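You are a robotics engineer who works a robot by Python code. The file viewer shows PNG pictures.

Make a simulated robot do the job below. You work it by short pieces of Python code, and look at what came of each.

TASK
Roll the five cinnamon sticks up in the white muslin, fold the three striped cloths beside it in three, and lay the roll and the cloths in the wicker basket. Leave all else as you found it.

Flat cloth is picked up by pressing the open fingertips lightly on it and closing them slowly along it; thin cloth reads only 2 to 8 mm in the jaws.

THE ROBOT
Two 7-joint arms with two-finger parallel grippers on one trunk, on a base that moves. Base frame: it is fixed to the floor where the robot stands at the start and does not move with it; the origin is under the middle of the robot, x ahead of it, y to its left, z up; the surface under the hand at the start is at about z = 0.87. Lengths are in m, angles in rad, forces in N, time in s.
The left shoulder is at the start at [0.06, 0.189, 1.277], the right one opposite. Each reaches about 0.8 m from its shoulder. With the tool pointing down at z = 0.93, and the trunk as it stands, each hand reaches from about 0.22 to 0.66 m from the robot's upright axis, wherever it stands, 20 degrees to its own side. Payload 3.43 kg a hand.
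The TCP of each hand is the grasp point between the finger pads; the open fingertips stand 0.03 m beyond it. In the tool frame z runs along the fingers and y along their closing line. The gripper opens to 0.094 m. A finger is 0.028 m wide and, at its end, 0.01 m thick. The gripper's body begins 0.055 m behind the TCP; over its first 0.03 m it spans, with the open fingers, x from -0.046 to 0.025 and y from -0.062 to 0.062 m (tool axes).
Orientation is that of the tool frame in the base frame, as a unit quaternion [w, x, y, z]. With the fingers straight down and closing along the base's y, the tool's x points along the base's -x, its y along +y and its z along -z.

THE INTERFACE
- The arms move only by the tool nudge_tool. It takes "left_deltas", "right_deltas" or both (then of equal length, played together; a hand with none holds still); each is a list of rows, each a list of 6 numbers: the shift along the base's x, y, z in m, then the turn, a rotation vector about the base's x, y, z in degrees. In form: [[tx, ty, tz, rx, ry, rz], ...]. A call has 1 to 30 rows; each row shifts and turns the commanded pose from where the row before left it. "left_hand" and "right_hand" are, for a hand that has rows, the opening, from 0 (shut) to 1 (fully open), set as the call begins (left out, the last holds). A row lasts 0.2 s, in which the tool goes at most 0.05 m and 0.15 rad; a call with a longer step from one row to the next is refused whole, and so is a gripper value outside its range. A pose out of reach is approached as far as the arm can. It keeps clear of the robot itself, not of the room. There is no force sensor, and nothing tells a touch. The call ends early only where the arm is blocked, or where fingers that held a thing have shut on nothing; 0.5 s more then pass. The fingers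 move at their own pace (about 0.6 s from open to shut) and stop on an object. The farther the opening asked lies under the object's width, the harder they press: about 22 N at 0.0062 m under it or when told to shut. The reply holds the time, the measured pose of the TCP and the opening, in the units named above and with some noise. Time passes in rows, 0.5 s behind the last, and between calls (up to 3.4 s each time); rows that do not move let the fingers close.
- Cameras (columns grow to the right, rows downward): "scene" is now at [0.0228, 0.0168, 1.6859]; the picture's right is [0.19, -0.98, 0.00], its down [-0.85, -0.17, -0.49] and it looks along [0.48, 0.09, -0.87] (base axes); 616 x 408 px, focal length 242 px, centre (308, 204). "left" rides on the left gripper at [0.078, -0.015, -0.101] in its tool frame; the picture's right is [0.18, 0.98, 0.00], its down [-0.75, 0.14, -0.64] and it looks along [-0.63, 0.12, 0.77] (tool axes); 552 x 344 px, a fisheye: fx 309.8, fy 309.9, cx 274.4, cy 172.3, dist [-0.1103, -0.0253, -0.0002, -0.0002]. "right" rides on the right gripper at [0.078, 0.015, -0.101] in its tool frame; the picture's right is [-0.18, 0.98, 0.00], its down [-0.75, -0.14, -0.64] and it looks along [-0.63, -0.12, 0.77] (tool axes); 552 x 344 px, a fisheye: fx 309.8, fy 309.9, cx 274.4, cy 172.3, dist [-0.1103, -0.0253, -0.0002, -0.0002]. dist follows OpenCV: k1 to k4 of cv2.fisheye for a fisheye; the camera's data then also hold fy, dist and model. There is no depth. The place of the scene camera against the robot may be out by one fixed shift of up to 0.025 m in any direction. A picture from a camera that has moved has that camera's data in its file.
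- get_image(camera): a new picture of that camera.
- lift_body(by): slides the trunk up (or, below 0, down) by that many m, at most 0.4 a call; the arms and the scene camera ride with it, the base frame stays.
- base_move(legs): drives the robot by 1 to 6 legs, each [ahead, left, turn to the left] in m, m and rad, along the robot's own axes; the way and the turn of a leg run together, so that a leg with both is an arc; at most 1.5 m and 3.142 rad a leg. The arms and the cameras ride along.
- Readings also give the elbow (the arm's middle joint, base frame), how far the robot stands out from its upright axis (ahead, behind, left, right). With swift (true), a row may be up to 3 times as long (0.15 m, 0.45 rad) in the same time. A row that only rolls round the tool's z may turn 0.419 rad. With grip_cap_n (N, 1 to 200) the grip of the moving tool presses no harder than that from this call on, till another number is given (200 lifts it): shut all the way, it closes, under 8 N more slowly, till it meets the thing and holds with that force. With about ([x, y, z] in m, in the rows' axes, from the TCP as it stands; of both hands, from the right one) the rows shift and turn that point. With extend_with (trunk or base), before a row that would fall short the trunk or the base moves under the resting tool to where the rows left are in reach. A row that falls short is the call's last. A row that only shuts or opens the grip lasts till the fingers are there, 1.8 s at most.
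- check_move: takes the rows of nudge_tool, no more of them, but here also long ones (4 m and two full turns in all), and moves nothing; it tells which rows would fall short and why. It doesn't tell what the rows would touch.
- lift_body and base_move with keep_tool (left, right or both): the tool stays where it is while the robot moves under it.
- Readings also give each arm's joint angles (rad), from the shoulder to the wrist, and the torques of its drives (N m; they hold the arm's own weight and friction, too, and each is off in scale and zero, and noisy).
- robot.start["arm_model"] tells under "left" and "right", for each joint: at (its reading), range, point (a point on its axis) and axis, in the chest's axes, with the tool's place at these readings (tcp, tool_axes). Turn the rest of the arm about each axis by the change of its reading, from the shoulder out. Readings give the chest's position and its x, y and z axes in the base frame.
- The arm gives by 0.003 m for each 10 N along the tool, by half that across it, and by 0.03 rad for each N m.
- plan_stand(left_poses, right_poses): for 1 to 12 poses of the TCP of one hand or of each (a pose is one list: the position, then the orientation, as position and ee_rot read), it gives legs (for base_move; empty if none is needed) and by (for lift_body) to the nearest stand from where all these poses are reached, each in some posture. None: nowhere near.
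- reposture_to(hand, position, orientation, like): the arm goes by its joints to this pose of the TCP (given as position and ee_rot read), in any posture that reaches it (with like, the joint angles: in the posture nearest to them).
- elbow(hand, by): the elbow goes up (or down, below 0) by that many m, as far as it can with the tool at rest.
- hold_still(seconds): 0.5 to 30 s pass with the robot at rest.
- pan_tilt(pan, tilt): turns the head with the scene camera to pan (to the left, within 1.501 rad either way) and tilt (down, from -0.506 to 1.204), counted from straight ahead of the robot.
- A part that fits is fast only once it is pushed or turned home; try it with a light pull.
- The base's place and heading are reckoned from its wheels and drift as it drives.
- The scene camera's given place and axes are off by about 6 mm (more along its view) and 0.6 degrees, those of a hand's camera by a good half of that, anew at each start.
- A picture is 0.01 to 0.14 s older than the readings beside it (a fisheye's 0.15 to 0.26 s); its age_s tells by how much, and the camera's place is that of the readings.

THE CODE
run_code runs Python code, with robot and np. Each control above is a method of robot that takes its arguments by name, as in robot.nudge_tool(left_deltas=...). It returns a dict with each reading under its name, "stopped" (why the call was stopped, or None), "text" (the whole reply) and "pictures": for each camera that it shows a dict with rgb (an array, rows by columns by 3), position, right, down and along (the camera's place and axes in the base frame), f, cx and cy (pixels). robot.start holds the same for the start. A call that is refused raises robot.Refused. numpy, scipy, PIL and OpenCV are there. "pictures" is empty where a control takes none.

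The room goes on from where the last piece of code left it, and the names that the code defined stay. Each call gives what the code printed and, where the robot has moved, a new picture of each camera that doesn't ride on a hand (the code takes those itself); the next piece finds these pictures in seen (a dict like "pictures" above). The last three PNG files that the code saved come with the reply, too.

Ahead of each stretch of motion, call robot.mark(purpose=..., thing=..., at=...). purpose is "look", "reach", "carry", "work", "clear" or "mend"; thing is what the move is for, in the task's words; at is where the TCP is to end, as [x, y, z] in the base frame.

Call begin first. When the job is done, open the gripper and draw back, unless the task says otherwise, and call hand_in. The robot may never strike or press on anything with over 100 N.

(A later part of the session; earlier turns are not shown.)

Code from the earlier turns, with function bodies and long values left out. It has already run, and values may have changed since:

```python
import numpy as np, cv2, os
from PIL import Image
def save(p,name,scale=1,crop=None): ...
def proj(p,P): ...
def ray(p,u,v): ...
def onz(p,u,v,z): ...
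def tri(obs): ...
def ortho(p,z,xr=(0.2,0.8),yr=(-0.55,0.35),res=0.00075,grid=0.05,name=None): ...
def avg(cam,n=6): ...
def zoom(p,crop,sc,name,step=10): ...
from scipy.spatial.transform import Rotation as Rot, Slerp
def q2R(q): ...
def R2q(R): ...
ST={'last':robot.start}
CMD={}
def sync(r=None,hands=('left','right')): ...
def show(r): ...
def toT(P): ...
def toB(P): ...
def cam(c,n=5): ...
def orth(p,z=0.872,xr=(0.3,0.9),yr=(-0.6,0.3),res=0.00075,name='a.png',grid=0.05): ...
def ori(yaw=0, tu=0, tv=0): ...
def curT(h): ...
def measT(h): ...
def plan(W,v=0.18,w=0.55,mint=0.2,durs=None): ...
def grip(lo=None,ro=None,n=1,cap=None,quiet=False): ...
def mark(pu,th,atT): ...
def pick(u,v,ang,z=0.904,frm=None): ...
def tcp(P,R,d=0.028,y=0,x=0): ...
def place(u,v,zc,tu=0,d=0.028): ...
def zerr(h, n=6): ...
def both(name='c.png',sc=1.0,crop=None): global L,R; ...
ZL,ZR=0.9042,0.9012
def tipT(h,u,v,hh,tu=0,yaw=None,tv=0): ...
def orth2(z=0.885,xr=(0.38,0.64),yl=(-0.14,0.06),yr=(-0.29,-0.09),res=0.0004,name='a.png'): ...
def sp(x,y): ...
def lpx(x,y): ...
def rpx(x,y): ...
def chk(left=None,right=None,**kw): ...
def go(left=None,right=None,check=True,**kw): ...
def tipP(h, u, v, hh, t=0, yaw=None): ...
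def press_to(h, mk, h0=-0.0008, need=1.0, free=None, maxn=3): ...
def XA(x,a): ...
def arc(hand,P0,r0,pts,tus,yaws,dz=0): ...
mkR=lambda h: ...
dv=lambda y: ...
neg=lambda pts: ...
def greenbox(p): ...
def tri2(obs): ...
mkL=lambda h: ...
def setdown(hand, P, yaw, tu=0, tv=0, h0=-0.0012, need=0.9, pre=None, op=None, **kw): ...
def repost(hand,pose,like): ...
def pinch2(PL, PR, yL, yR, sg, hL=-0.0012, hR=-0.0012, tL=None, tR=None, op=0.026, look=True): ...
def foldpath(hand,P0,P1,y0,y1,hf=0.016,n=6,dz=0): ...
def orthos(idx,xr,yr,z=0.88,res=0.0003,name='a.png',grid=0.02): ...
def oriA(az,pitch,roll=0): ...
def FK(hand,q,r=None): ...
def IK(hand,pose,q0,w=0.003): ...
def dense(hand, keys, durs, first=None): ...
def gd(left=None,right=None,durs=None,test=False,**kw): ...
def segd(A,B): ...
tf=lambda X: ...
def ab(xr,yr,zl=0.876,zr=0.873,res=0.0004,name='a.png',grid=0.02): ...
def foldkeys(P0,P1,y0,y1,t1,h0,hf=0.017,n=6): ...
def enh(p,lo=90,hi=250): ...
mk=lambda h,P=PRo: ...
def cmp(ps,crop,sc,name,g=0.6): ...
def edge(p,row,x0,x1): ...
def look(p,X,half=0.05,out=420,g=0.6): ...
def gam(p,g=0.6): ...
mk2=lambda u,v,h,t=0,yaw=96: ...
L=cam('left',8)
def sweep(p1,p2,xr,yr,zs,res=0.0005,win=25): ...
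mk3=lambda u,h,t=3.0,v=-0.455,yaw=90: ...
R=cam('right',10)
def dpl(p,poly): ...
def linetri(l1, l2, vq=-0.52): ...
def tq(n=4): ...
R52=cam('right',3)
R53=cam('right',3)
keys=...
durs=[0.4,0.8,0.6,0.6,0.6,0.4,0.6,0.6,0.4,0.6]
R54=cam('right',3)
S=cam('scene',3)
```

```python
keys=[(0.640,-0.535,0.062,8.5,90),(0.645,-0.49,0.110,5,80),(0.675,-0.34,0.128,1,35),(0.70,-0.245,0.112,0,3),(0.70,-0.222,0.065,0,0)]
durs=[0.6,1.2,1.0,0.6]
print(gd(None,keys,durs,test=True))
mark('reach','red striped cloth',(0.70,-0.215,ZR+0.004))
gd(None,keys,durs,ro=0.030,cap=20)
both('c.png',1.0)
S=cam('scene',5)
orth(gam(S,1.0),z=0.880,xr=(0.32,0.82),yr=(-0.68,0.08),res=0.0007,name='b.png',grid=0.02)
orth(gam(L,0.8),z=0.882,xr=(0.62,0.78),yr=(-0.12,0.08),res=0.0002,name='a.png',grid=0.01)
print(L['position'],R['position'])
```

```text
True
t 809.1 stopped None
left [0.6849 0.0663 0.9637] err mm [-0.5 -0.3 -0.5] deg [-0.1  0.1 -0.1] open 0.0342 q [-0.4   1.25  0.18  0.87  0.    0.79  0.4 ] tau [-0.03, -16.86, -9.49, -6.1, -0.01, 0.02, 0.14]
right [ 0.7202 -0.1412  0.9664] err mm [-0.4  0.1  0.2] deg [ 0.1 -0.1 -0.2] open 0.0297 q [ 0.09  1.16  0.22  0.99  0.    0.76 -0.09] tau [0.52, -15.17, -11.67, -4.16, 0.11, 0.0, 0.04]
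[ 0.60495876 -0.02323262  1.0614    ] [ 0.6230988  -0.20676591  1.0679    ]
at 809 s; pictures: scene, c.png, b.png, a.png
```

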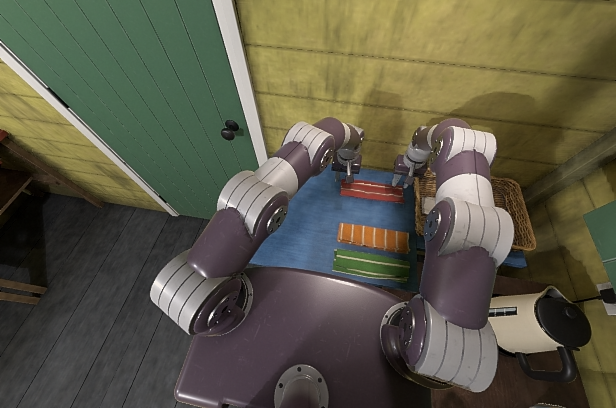

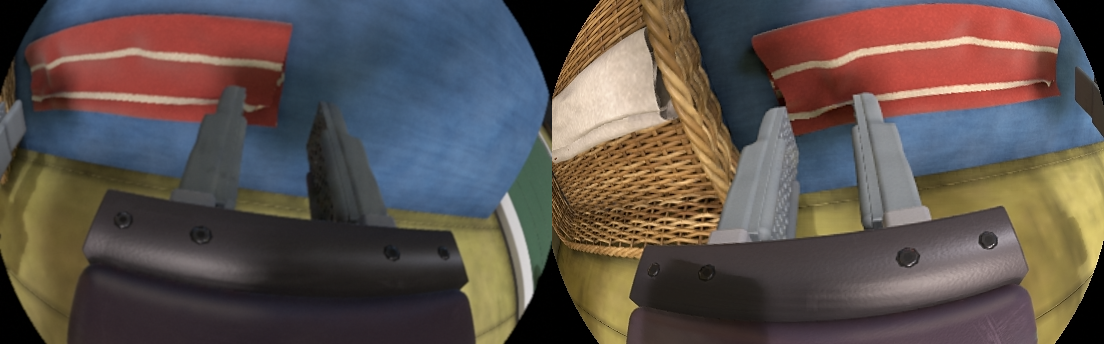

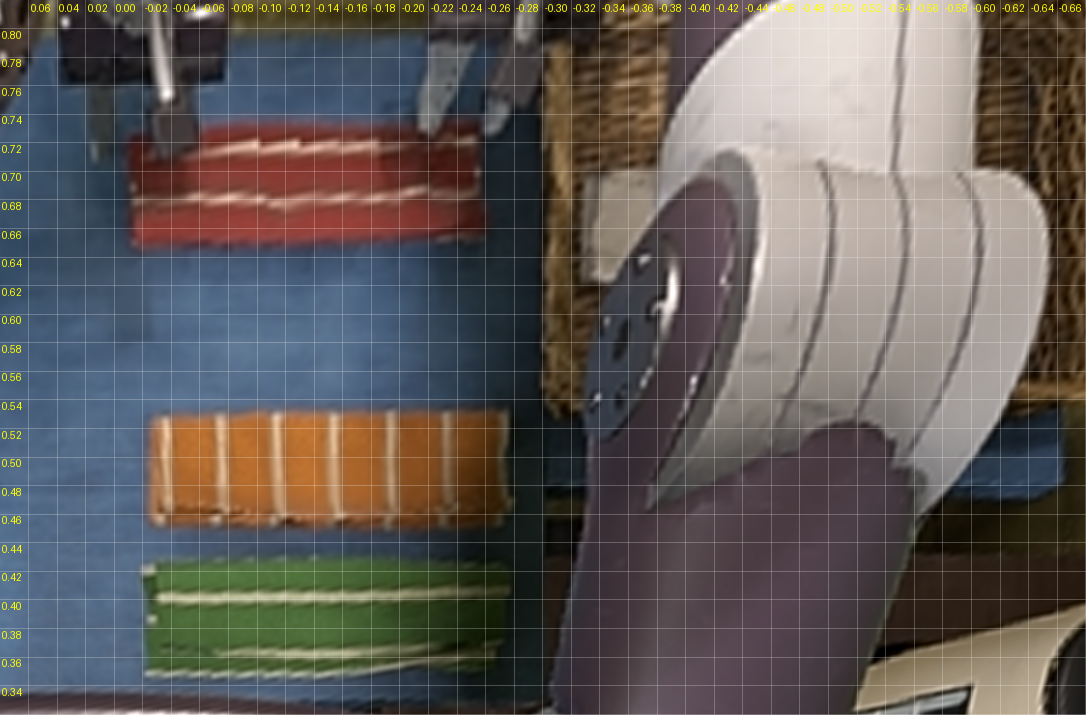

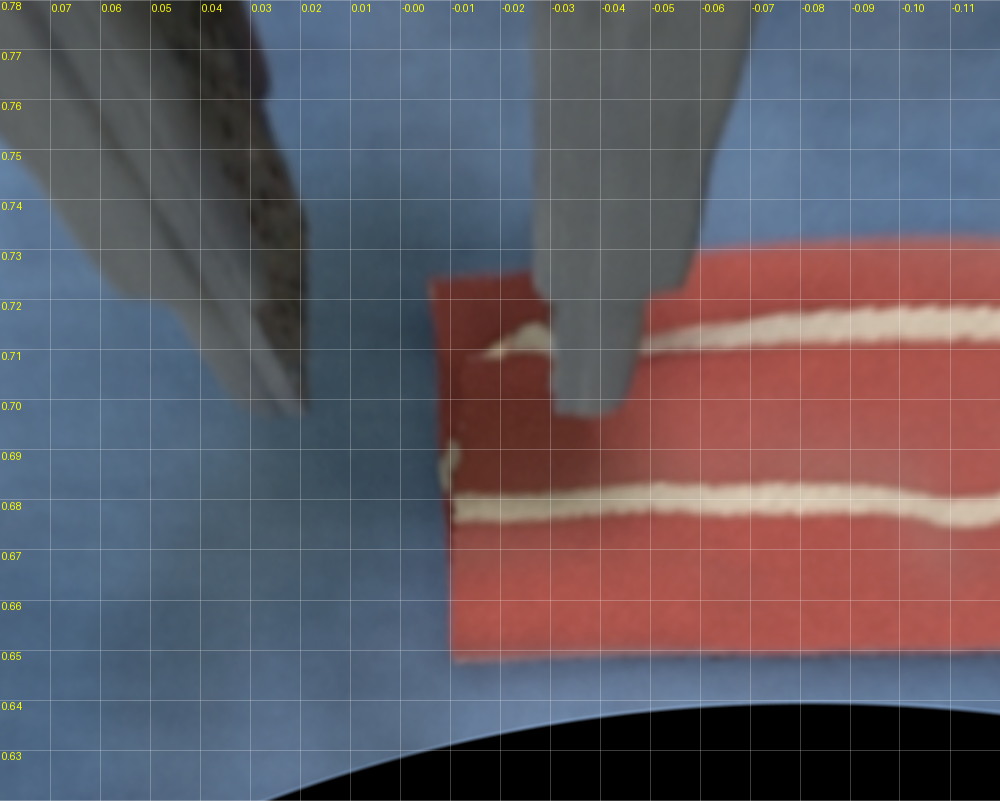

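```python
def tqL(): return np.round(ST['last']['left_joint torques'],2)
mark('reach','red striped cloth',(0.688,-0.023,ZL+0.002))
ps=[tipT('left',0.688,-0.0225,0.022,0.5,0,-7),tipT('left',0.688,-0.0225,0.0024,0.5,0,-7)]
print(chk(left=ps,durs=[0.6,0.6]))
go(left=ps[:1],durs=[0.6],lo=0.031,cap=20,quiet=True)
z0=zerr('left');print(z0,tqL())
L1=cam('left',3)
orth(gam(L1,0.7),z=0.880,xr=(0.63,0.77),yr=(-0.10,0.06),res=0.00017,name='a.png',grid=0.01)
print(L1['position'])
```

```text
True
[0.2 0.3 0.1] [ 3.900e-01 -1.751e+01 -9.410e+00 -5.860e+00  1.300e-01 -1.000e-02
  1.400e-01]
[ 0.60911669 -0.02119018  1.0275    ]
at 810 s; pictures: scene, a.png
```

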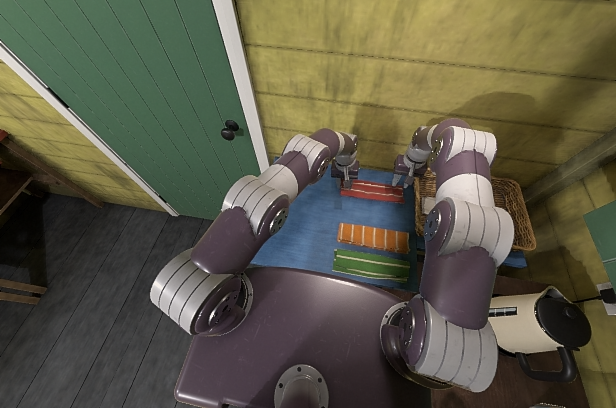

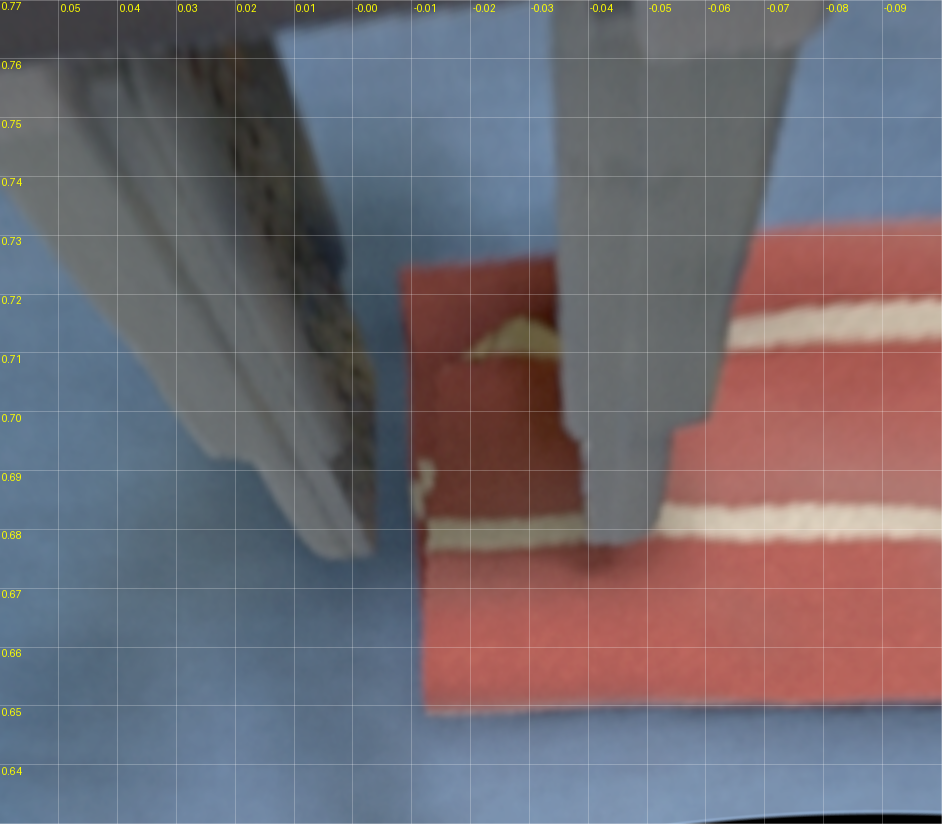

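```python
go(left=[tipT('left',0.687,-0.023,0.0024,0.5,0,-7)],durs=[0.8],quiet=True)
z1=zerr('left');print(z1,tqL())
L2=cam('left',3)
zoom(gam(L2,0.7),(170,30,400,200),4,'l.png',step=10)
```

```text
[-0.4  0.1  1.4] [  0.79 -16.03  -8.72  -5.71  -0.08  -0.12   0.15]
at 811 s; pictures: scene, l.png
```

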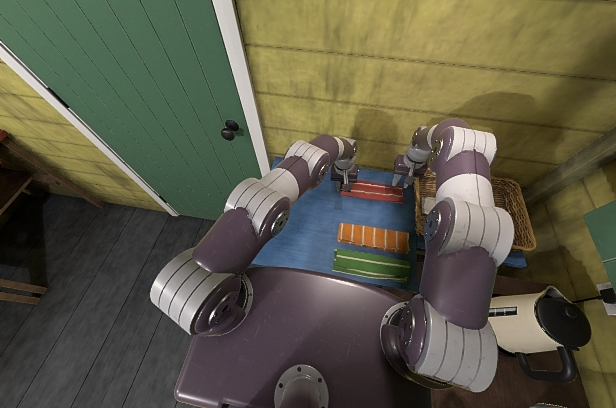

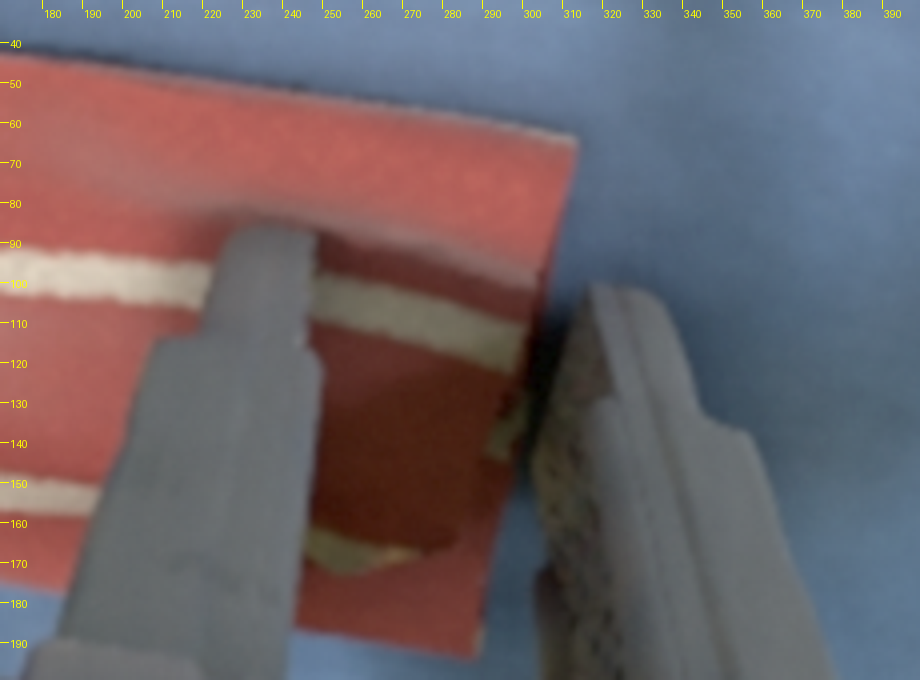

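```python
ps=[tipT('left',0.687,-0.0235,0.0022,0.5,0,-7),tipT('left',0.687,-0.0358,0.0036,0.5,0,-7),tipT('left',0.687,-0.0358,0.0036,0.5,0,-7)]
go(left=ps,durs=[0.2,1.0,0.4],lo=0,cap=9,quiet=True)
print(ST['last']['left_opening'],zerr('left'),tqL())
L2=cam('left',3)
zoom(gam(L2,0.7),(150,20,400,200),4,'l.png',step=10)
```

```text
0.0023 [0.2 1.1 1.4] [  0.65 -13.48  -7.22  -4.8   -0.05   0.18   0.12]
at 815 s; pictures: scene, l.png
```

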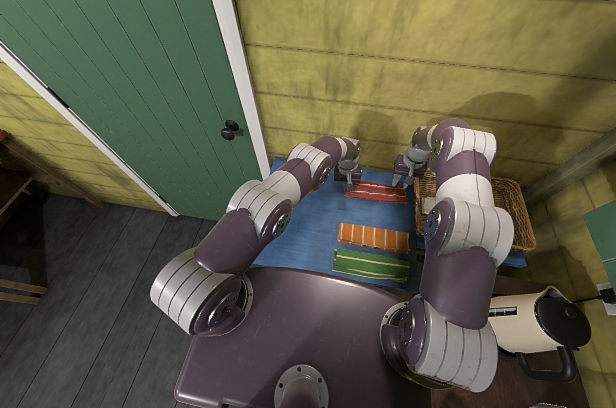

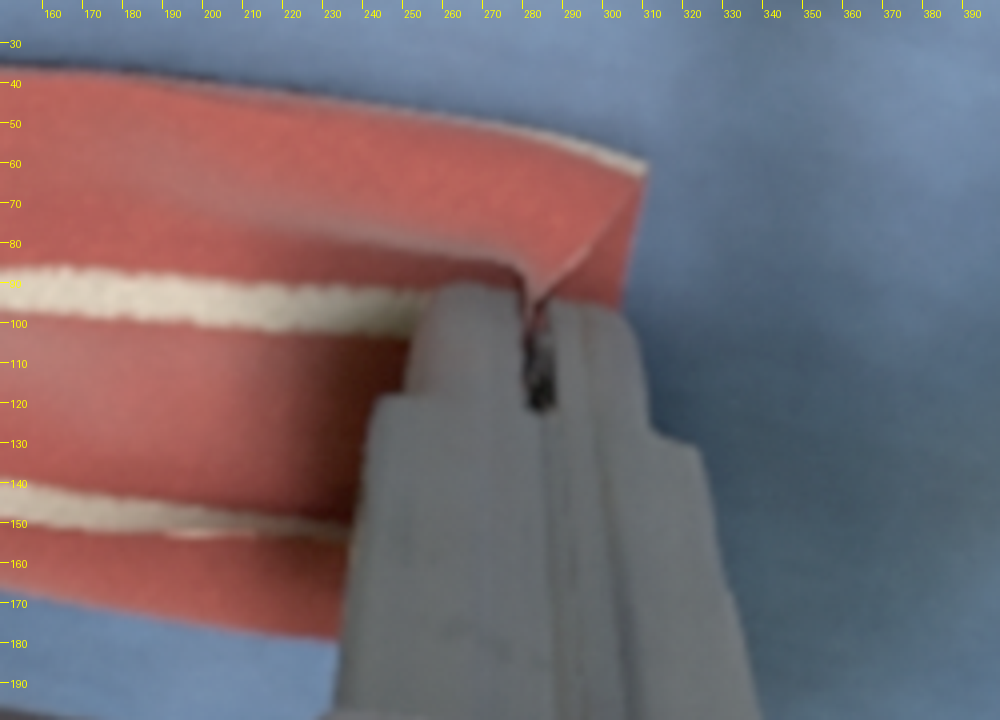

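```python
go(left=[tipT('left',0.687,-0.032,0.022,0.5,0,-7)],durs=[0.8],lo=0,cap=15,quiet=True)
print(ST['last']['left_opening'],zerr('left'),tqL())
L3=cam('left',3);R=cam('right',3);S=cam('scene',3)
zoom(gam(L3,0.7),(130,10,400,200),4,'l.png',step=10)
zoom(gam(R,0.8),(380,0,552,140),6,'r.png',step=10)
zoom(gam(S,0.8),(325,160,385,210),14,'s.png',step=10)
```

```text
0.0022 [-1.   1.  -0.4] [ 2.800e-01 -1.676e+01 -9.450e+00 -6.170e+00  1.000e-02  1.200e-01
  1.600e-01]
at 816 s; pictures: scene, l.png, r.png, s.png
```

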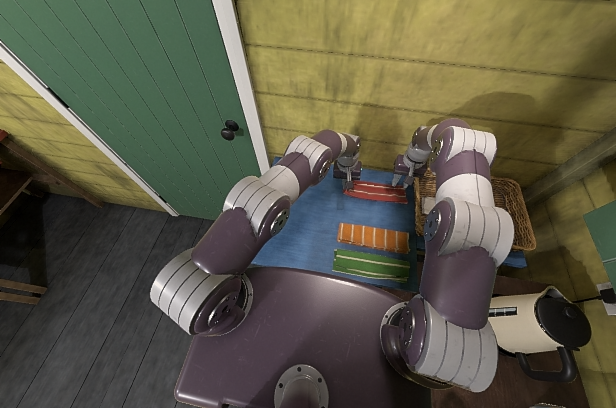

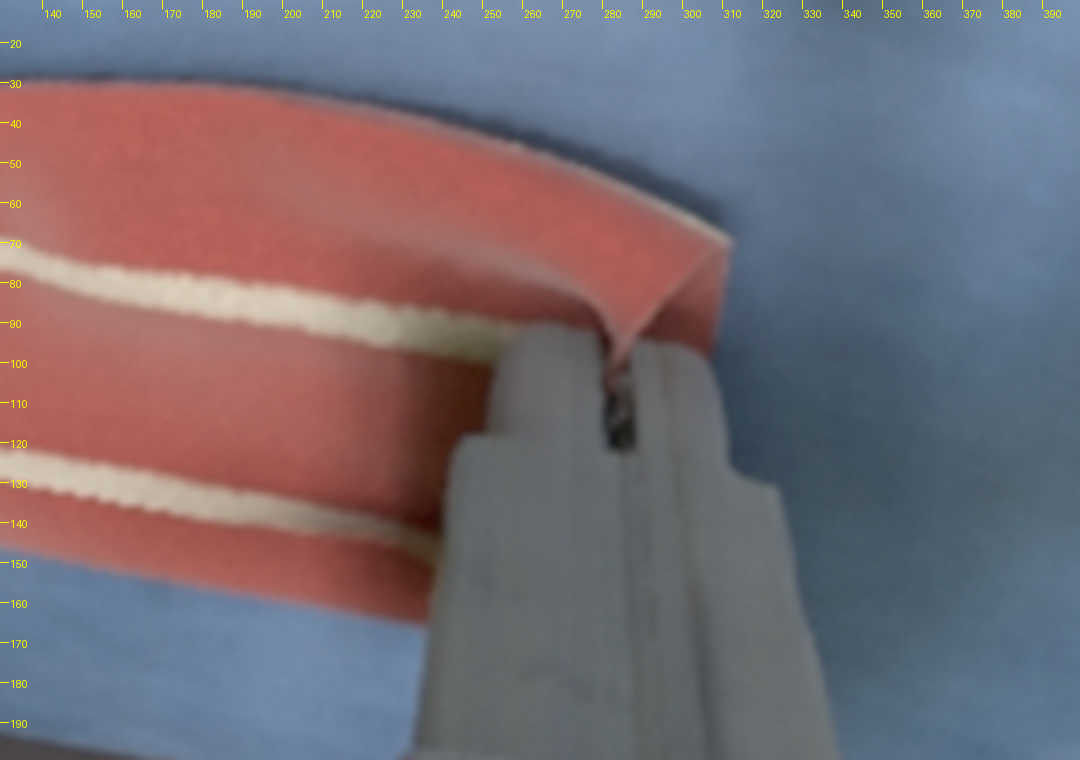

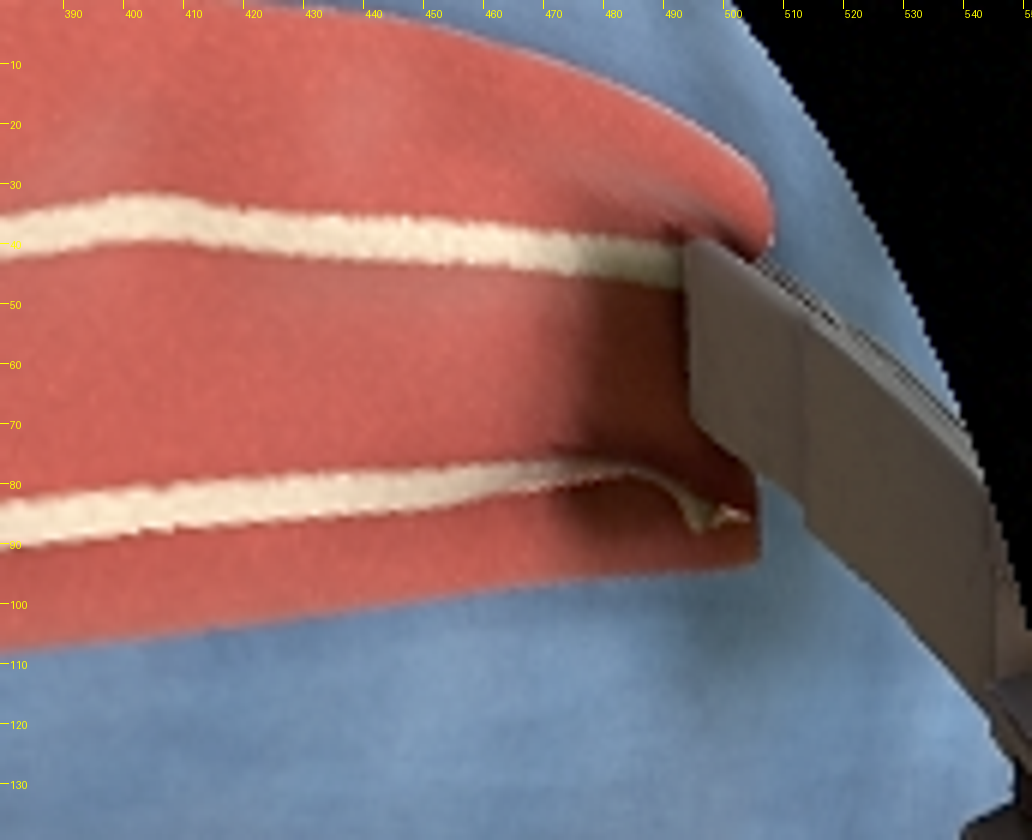

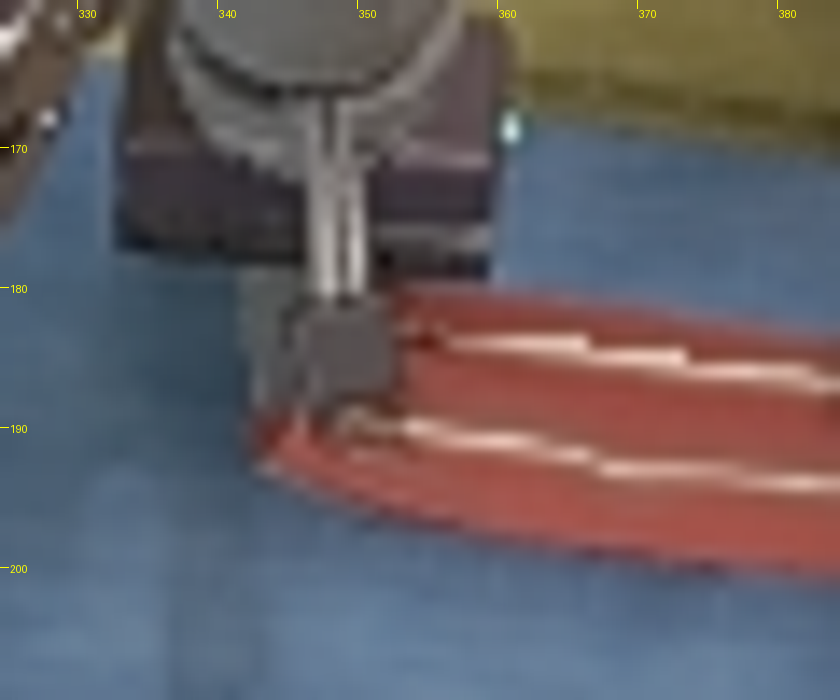

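```python
def endpose(hand,u,vin,g,hin,tu=0.5,t=None,yaw=0):
    # inner pad corner fixed at (vin,hin); g = gap of the pad faces
    if t is None: t=np.degrees(np.arcsin(0.0060/(g+0.0065)))
    s=1 if hand=='left' else -1
    tr=np.radians(t)
    return tipT(hand,u,vin+s*g/2*np.cos(tr),hin-g/2*np.sin(tr),tu,yaw,-s*t)
mark('mend','red striped cloth',(0.687,-0.023,ZL+0.002))
vin=-0.0385
go(left=[tipT('left',0.687,-0.035,0.010,0.5,0,-8)],durs=[0.4],quiet=True)
go(left=[endpose('left',0.687,vin+0.003,0.036,0.011,t=8.5),endpose('left',0.687,vin+0.003,0.036,0.011,t=8.5)],durs=[0.4,0.2],lo=0.034,cap=20,quiet=True)
L3=cam('left',3)
zoom(gam(L3,0.7),(150,20,400,200),4,'l.png',step=10)
orth(gam(L3,0.7),z=0.880,xr=(0.63,0.77),yr=(-0.10,0.06),res=0.00017,name='a.png',grid=0.01)
print(zerr('left'))
```

```text
[-0.9  1.2 -0.3]
at 817 s; pictures: scene, l.png, a.png
```

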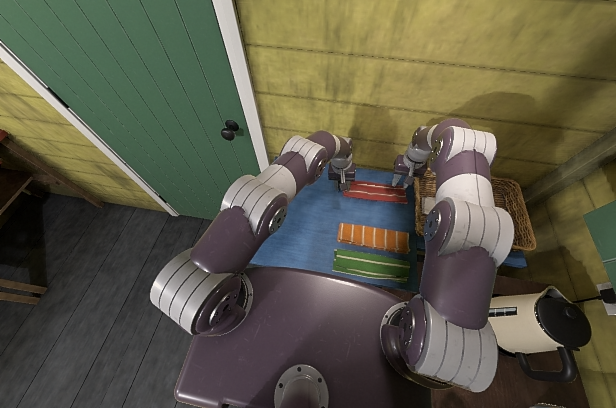

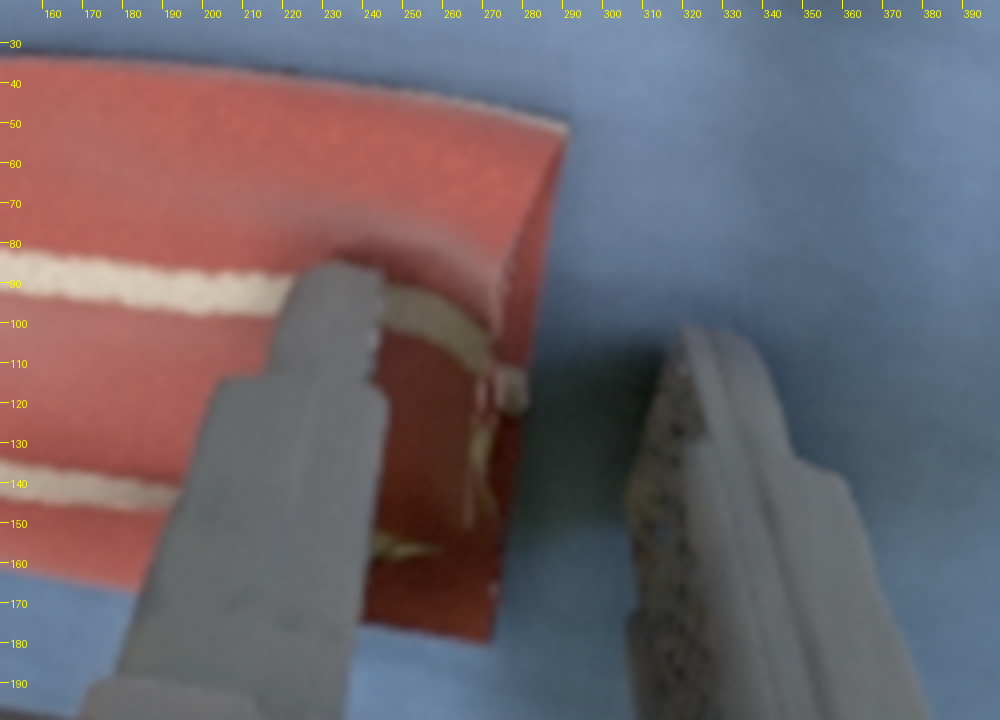

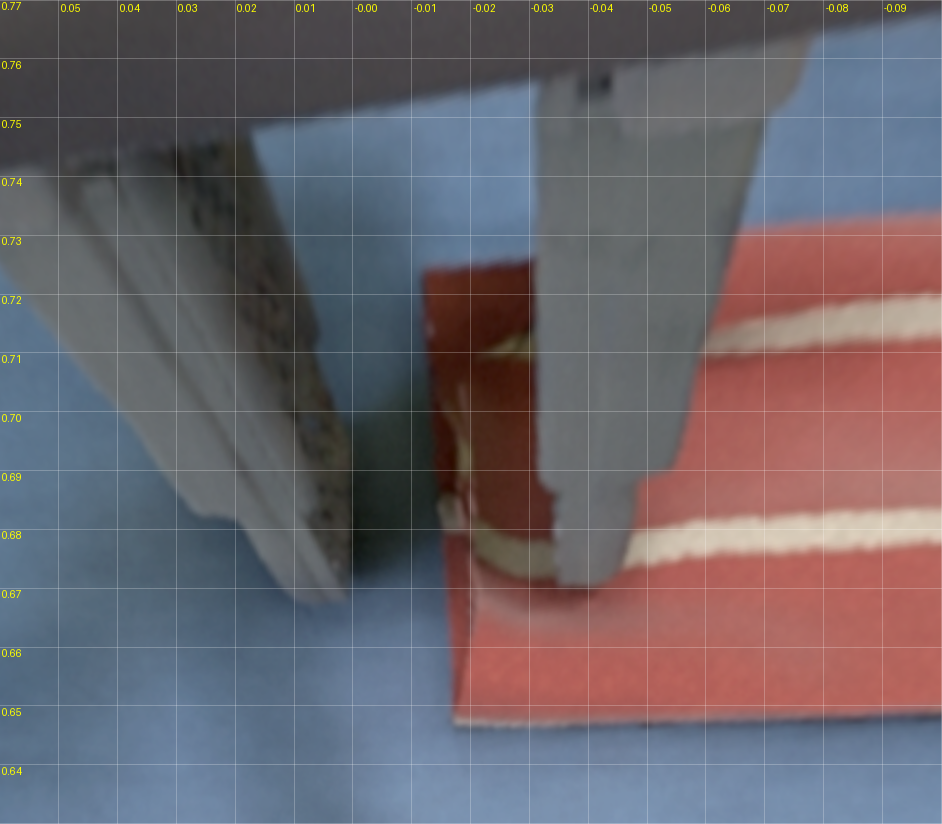

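```python
print(CMD)
S=cam('scene',1)
both('b.png',1)
```

```text
{'left': (array([0.68382523, 0.06456263, 0.91220878]), Rotation.from_matrix(array([[-0.99338801, -0.11195977,  0.0254023 ],
                            [-0.11448048,  0.98265833, -0.14586581],
                            [-0.00863068, -0.14780941, -0.9889782 ]]))), 'right': (array([ 0.72063141, -0.1413307 ,  0.9662    ]), Rotation.from_matrix(array([[-0.99357186, -0.11320321,  0.        ],
                            [-0.11320321,  0.99357186,  0.        ],
                            [-0.        ,  0.        , -1.        ]])))}
at 817 s; pictures: b.png
```

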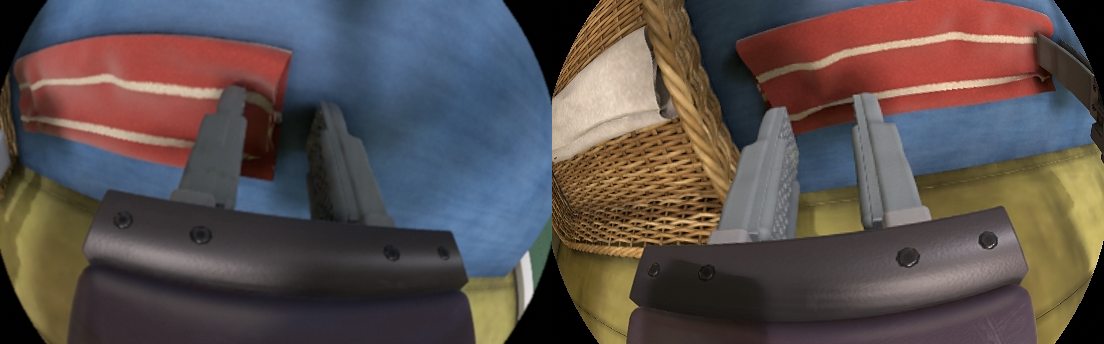

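```python
zoom(S,(150,60,560,330),3,'a.png',20)
orth(L,z=0.878,xr=(0.62,0.76),yr=(-0.10,0.04),res=0.0002,name='b.png',grid=0.01)
```

```text
at 817 s; pictures: a.png, b.png
```

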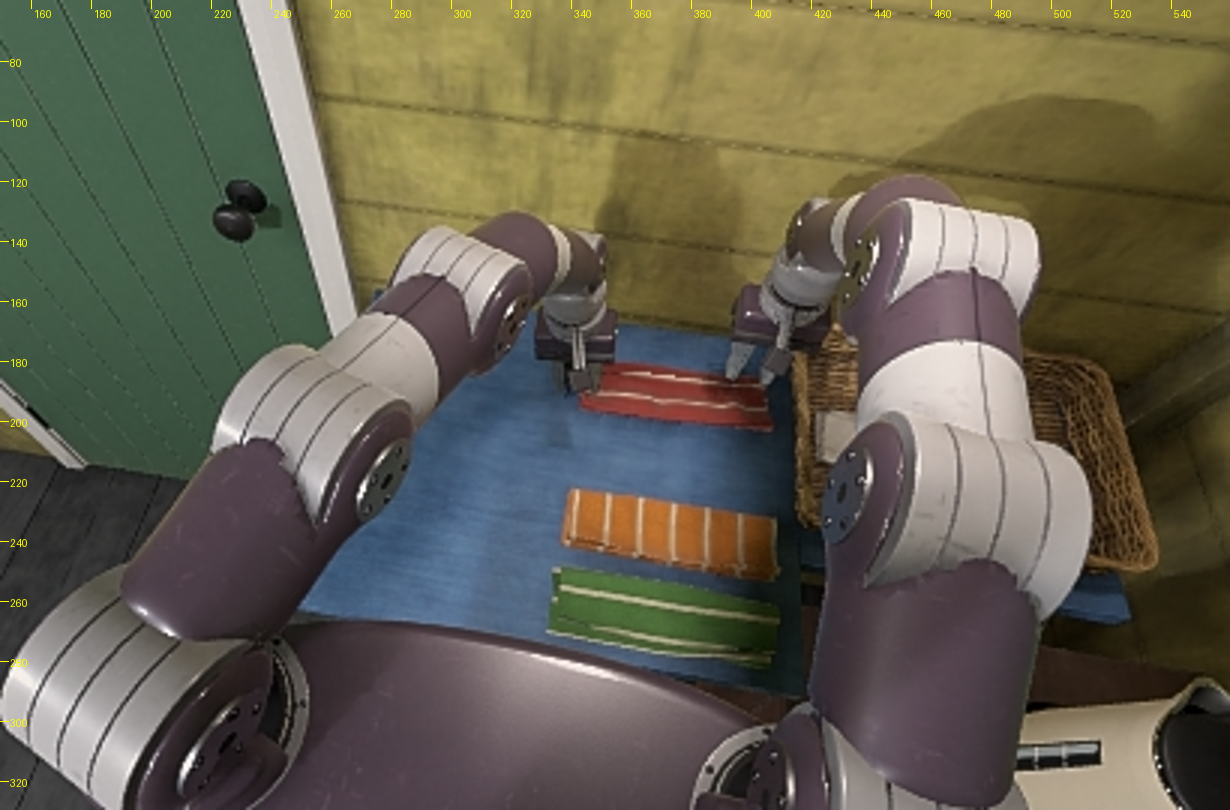

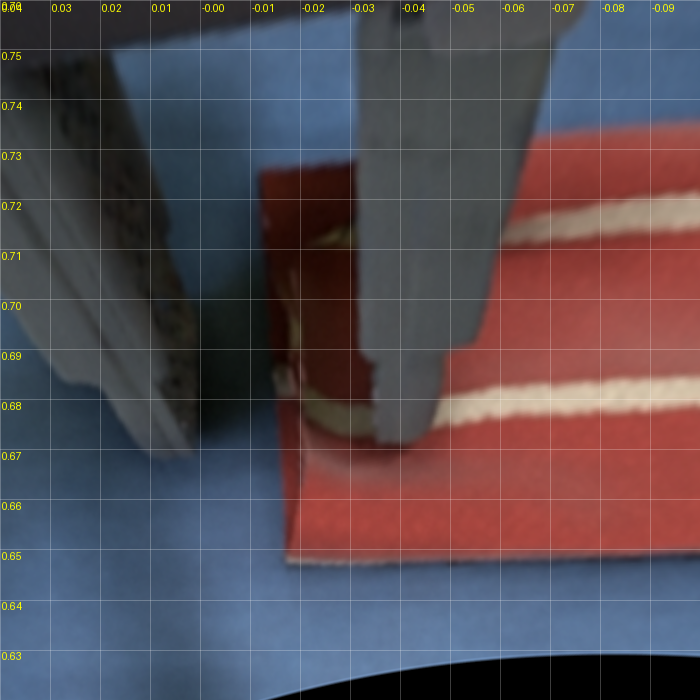

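```python
mark('reach','red striped cloth',(0.687,-0.026,ZL+0.002))
z0=zerr('left')
go(left=[endpose('left',0.687,-0.0425,0.033,0.010),endpose('left',0.687,-0.043,0.033,0.0047)],lo=0.031,cap=20,durs=[0.6,0.6])
print(z0,zerr('left'))
L=cam('left',3)
zoom(L,(180,20,400,200),4,'a.png',20)
orth(L,z=0.876,xr=(0.62,0.76),yr=(-0.10,0.04),res=0.0002,name='b.png',grid=0.01)
```

```text
t 818.9 stopped None
left [0.6846 0.0558 0.9078] err mm [-0.2  0.1  1.8] deg [0.2 0.1 0. ] open 0.0311 q [-0.37  1.44  0.14  0.72  0.19  0.78  0.24] tau [0.04, -14.03, -7.56, -5.33, -0.03, -0.43, 0.2]
right [ 0.7197 -0.1409  0.9667] err mm [-0.9  0.4  0.5] deg [ 0.1 -0.2 -0.2] open 0.0297 q [ 0.09  1.16  0.22  0.99  0.    0.76 -0.09] tau [0.18, -14.81, -11.84, -4.48, 0.01, 0.07, 0.14]
[-0.9  1.2 -0.3] [-0.8  0.5  2.2]
at 819 s; pictures: scene, a.png, b.png
```

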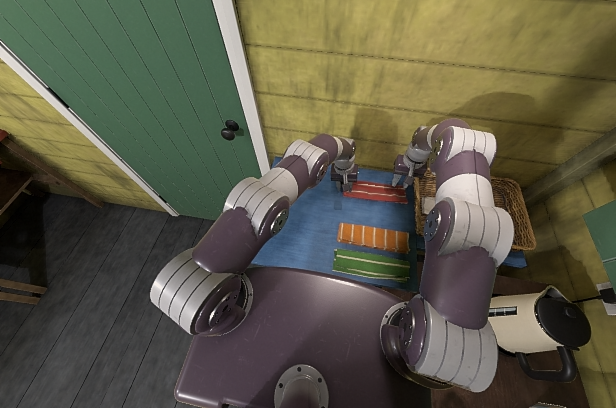

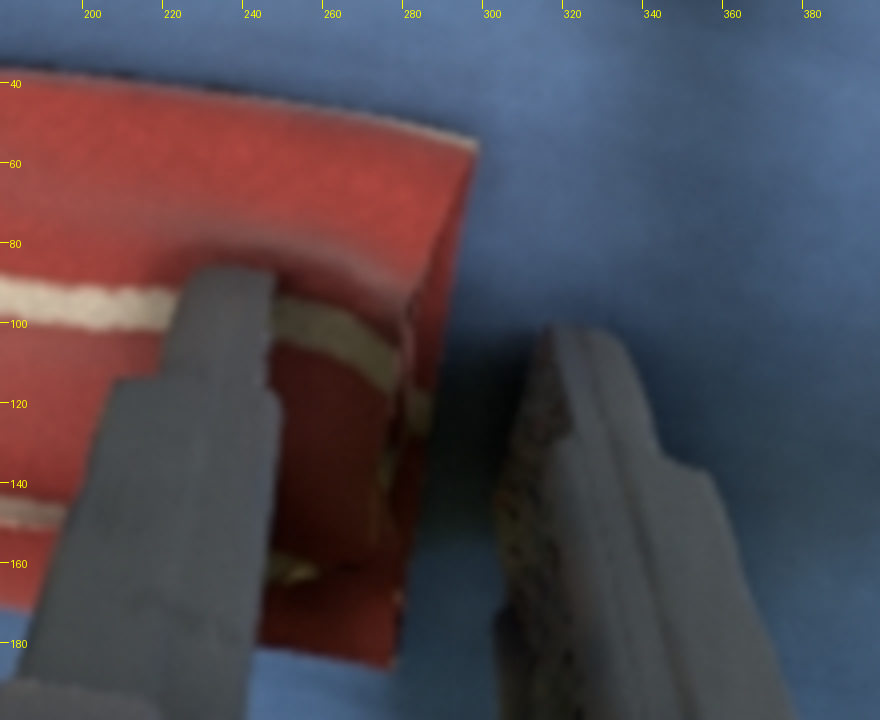

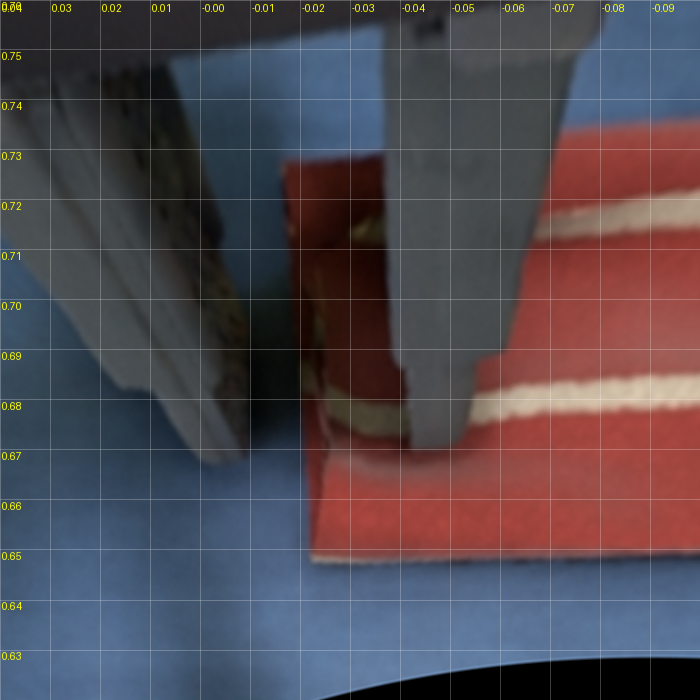

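```python
def rerr(h,n=12):
    ps=[robot.get_image(camera=h)['pictures'][h] for i in range(n)]
    s=1 if h=='left' else -1
    Ct=np.array([[0.18*s,0.98,0],[-0.75,0.14*s,-0.64],[-0.63,0.12*s,0.77]]).T
    Ms=[Rot.from_matrix(np.array([p['right'],p['down'],p['along']]).T) for p in ps]
    M=Rot.concatenate(Ms).mean()
    Rt=M*Rot.from_matrix(Ct).inv()
    return (Rt*CMD[h][1].inv()).as_rotvec(degrees=True).round(2), np.std([ (m*M.inv()).as_rotvec(degrees=True) for m in Ms],0).round(2)
print(rerr('left'),rerr('right'))
print(zerr('left',12),zerr('right',12))
R=cam('right',3)
orth(R,z=0.876,xr=(0.62,0.78),yr=(-0.30,0.04),res=0.0003,name='b.png',grid=0.01)
Image.fromarray(R['rgb']).crop((400,0,552,130)).resize((152*6,130*6),Image.BICUBIC).save('a.png')
```

```text
(array([0.18, 0.1 , 0.16]), array([0., 0., 0.])) (array([ 0.1 , -0.17, -0.24]), array([0., 0., 0.]))
[-0.8  0.5  2.2] [0.3 0.7 1.1]
at 819 s; pictures: b.png, a.png
```

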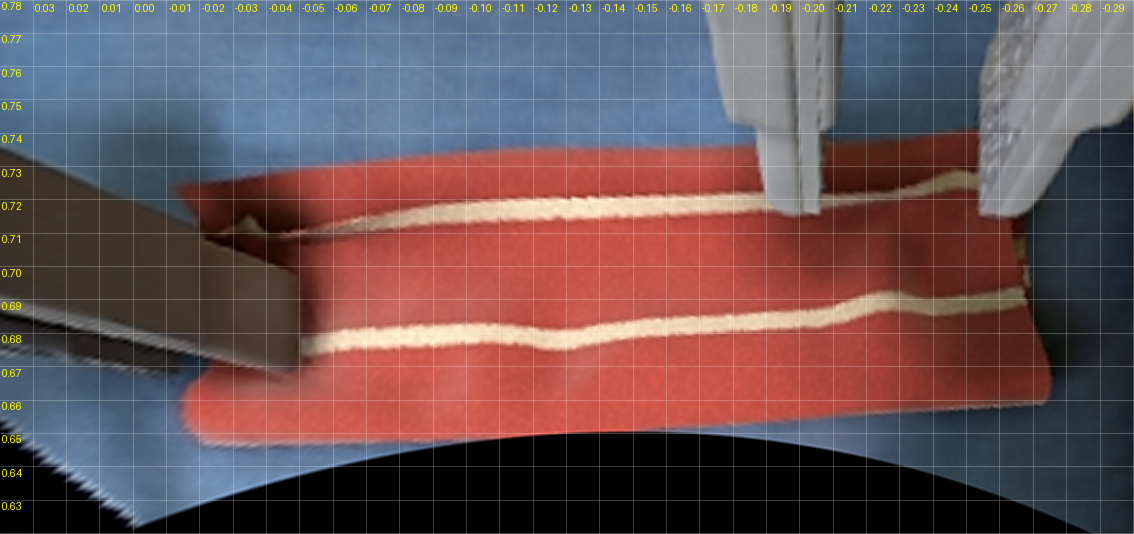

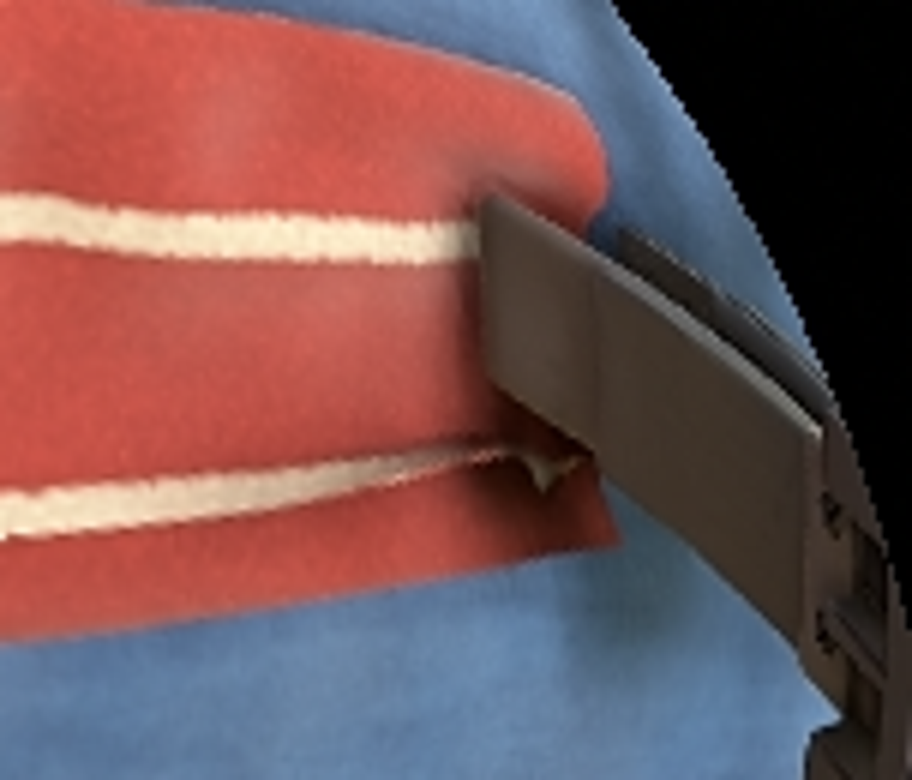

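```python
mark('reach','red striped cloth',(0.687,-0.039,ZL+0.002))
go(left=[endpose('left',0.687,-0.043,0.033,0.019)],durs=[0.4],quiet=True)
go(left=[endpose('left',0.687,-0.0615,0.047,0.019),endpose('left',0.687,-0.062,0.047,0.011),endpose('left',0.687,-0.062,0.047,0.0052)],lo=0.045,cap=20,durs=[0.6,0.4,0.4])
print(zerr('left',1),rerr('left',1))
L=cam('left',3)
zoom(L,(160,20,400,200),4,'a.png',20)
orth(L,z=0.876,xr=(0.62,0.76),yr=(-0.10,0.04),res=0.0002,name='b.png',grid=0.01)
```

```text
t 821.4 stopped None
left [0.6861 0.0422 0.908 ] err mm [-0.2 -0.5  1.4] deg [-0.   0.1 -0.1] open 0.0448 q [-0.4   1.5   0.1   0.65  0.13  0.84  0.32] tau [1.2, -14.92, -7.52, -4.85, -0.11, -0.04, 0.06]
right [ 0.7196 -0.1413  0.9667] err mm [-1.   0.   0.5] deg [ 0.1 -0.2 -0.2] open 0.0297 q [ 0.09  1.16  0.22  0.99  0.    0.76 -0.09] tau [0.25, -14.61, -11.91, -4.26, 0.02, 0.1, 0.11]
[-0.5  0.3  1.7] (array([-0.02,  0.13,  0.12]), array([0., 0., 0.]))
at 821 s; pictures: scene, a.png, b.png
```

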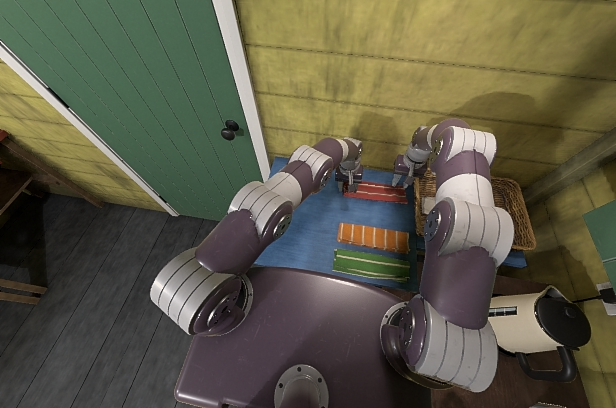

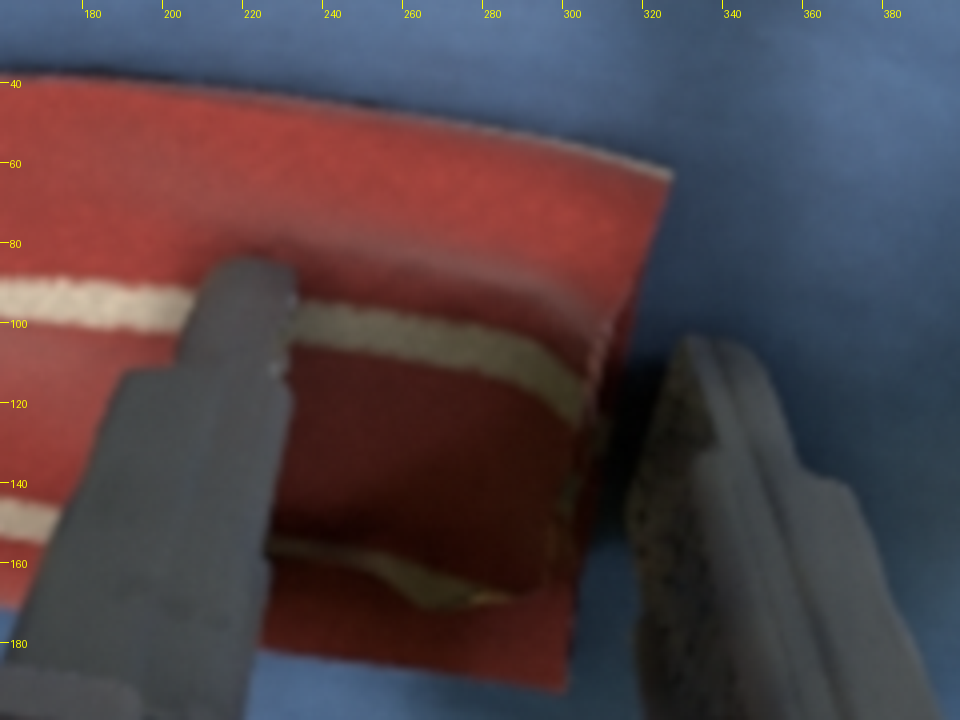

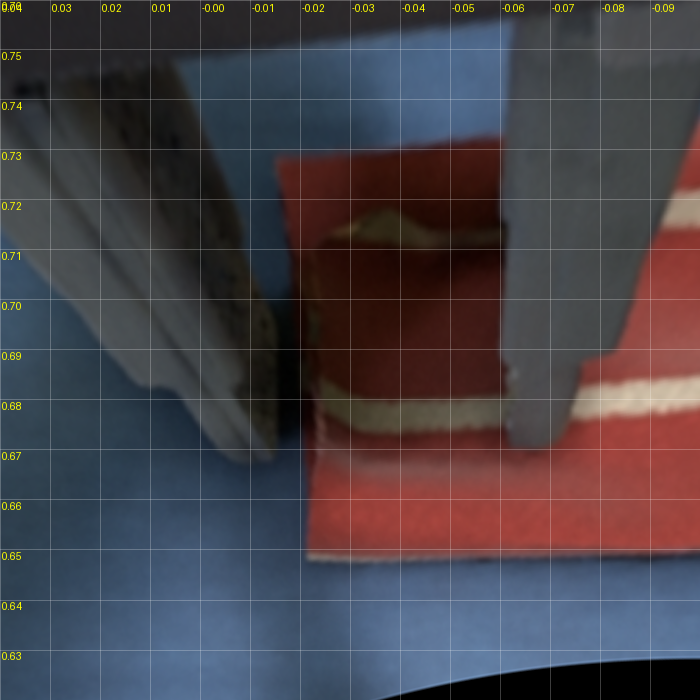

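```python
mark('reach','red striped cloth',(0.687,-0.055,ZL+0.002))
def tt(g,d=0.0068): return np.degrees(np.arcsin(d/(g+0.0065)))
go(left=[endpose('left',0.687,-0.062,g,0.0052,t=tt(g)) for g in (0.045,0.036,0.028)],lo=0.026,cap=6,durs=[0.2,0.6,0.6])
print(zerr('left',1),rerr('left',1))
L=cam('left',3);R=cam('right',3)
zoom(L,(160,20,400,200),4,'a.png',20)
Image.fromarray(R['rgb']).crop((400,0,552,130)).resize((152*6,130*6),Image.BICUBIC).save('b.png')
```

```text
t 823.5 stopped None
left [0.6864 0.0374 0.9087] err mm [-0.7  1.7  2.6] deg [ 0.6  0.1 -0.1] open 0.0288 q [-0.39  1.47  0.13  0.68  0.24  0.8   0.23] tau [-2.57, -14.11, -7.81, -5.58, 0.86, -0.4, 0.15]
right [ 0.7194 -0.1404  0.9665] err mm [-1.2  0.9  0.3] deg [ 0.  -0.2 -0.2] open 0.0297 q [ 0.09  1.16  0.22  0.99  0.    0.76 -0.09] tau [0.18, -15.7, -11.54, -4.19, 0.02, -0.03, 0.11]
[-1.   1.4  2.7] (array([0.61, 0.16, 0.01]), array([0., 0., 0.]))
at 823 s; pictures: scene, a.png, b.png
```

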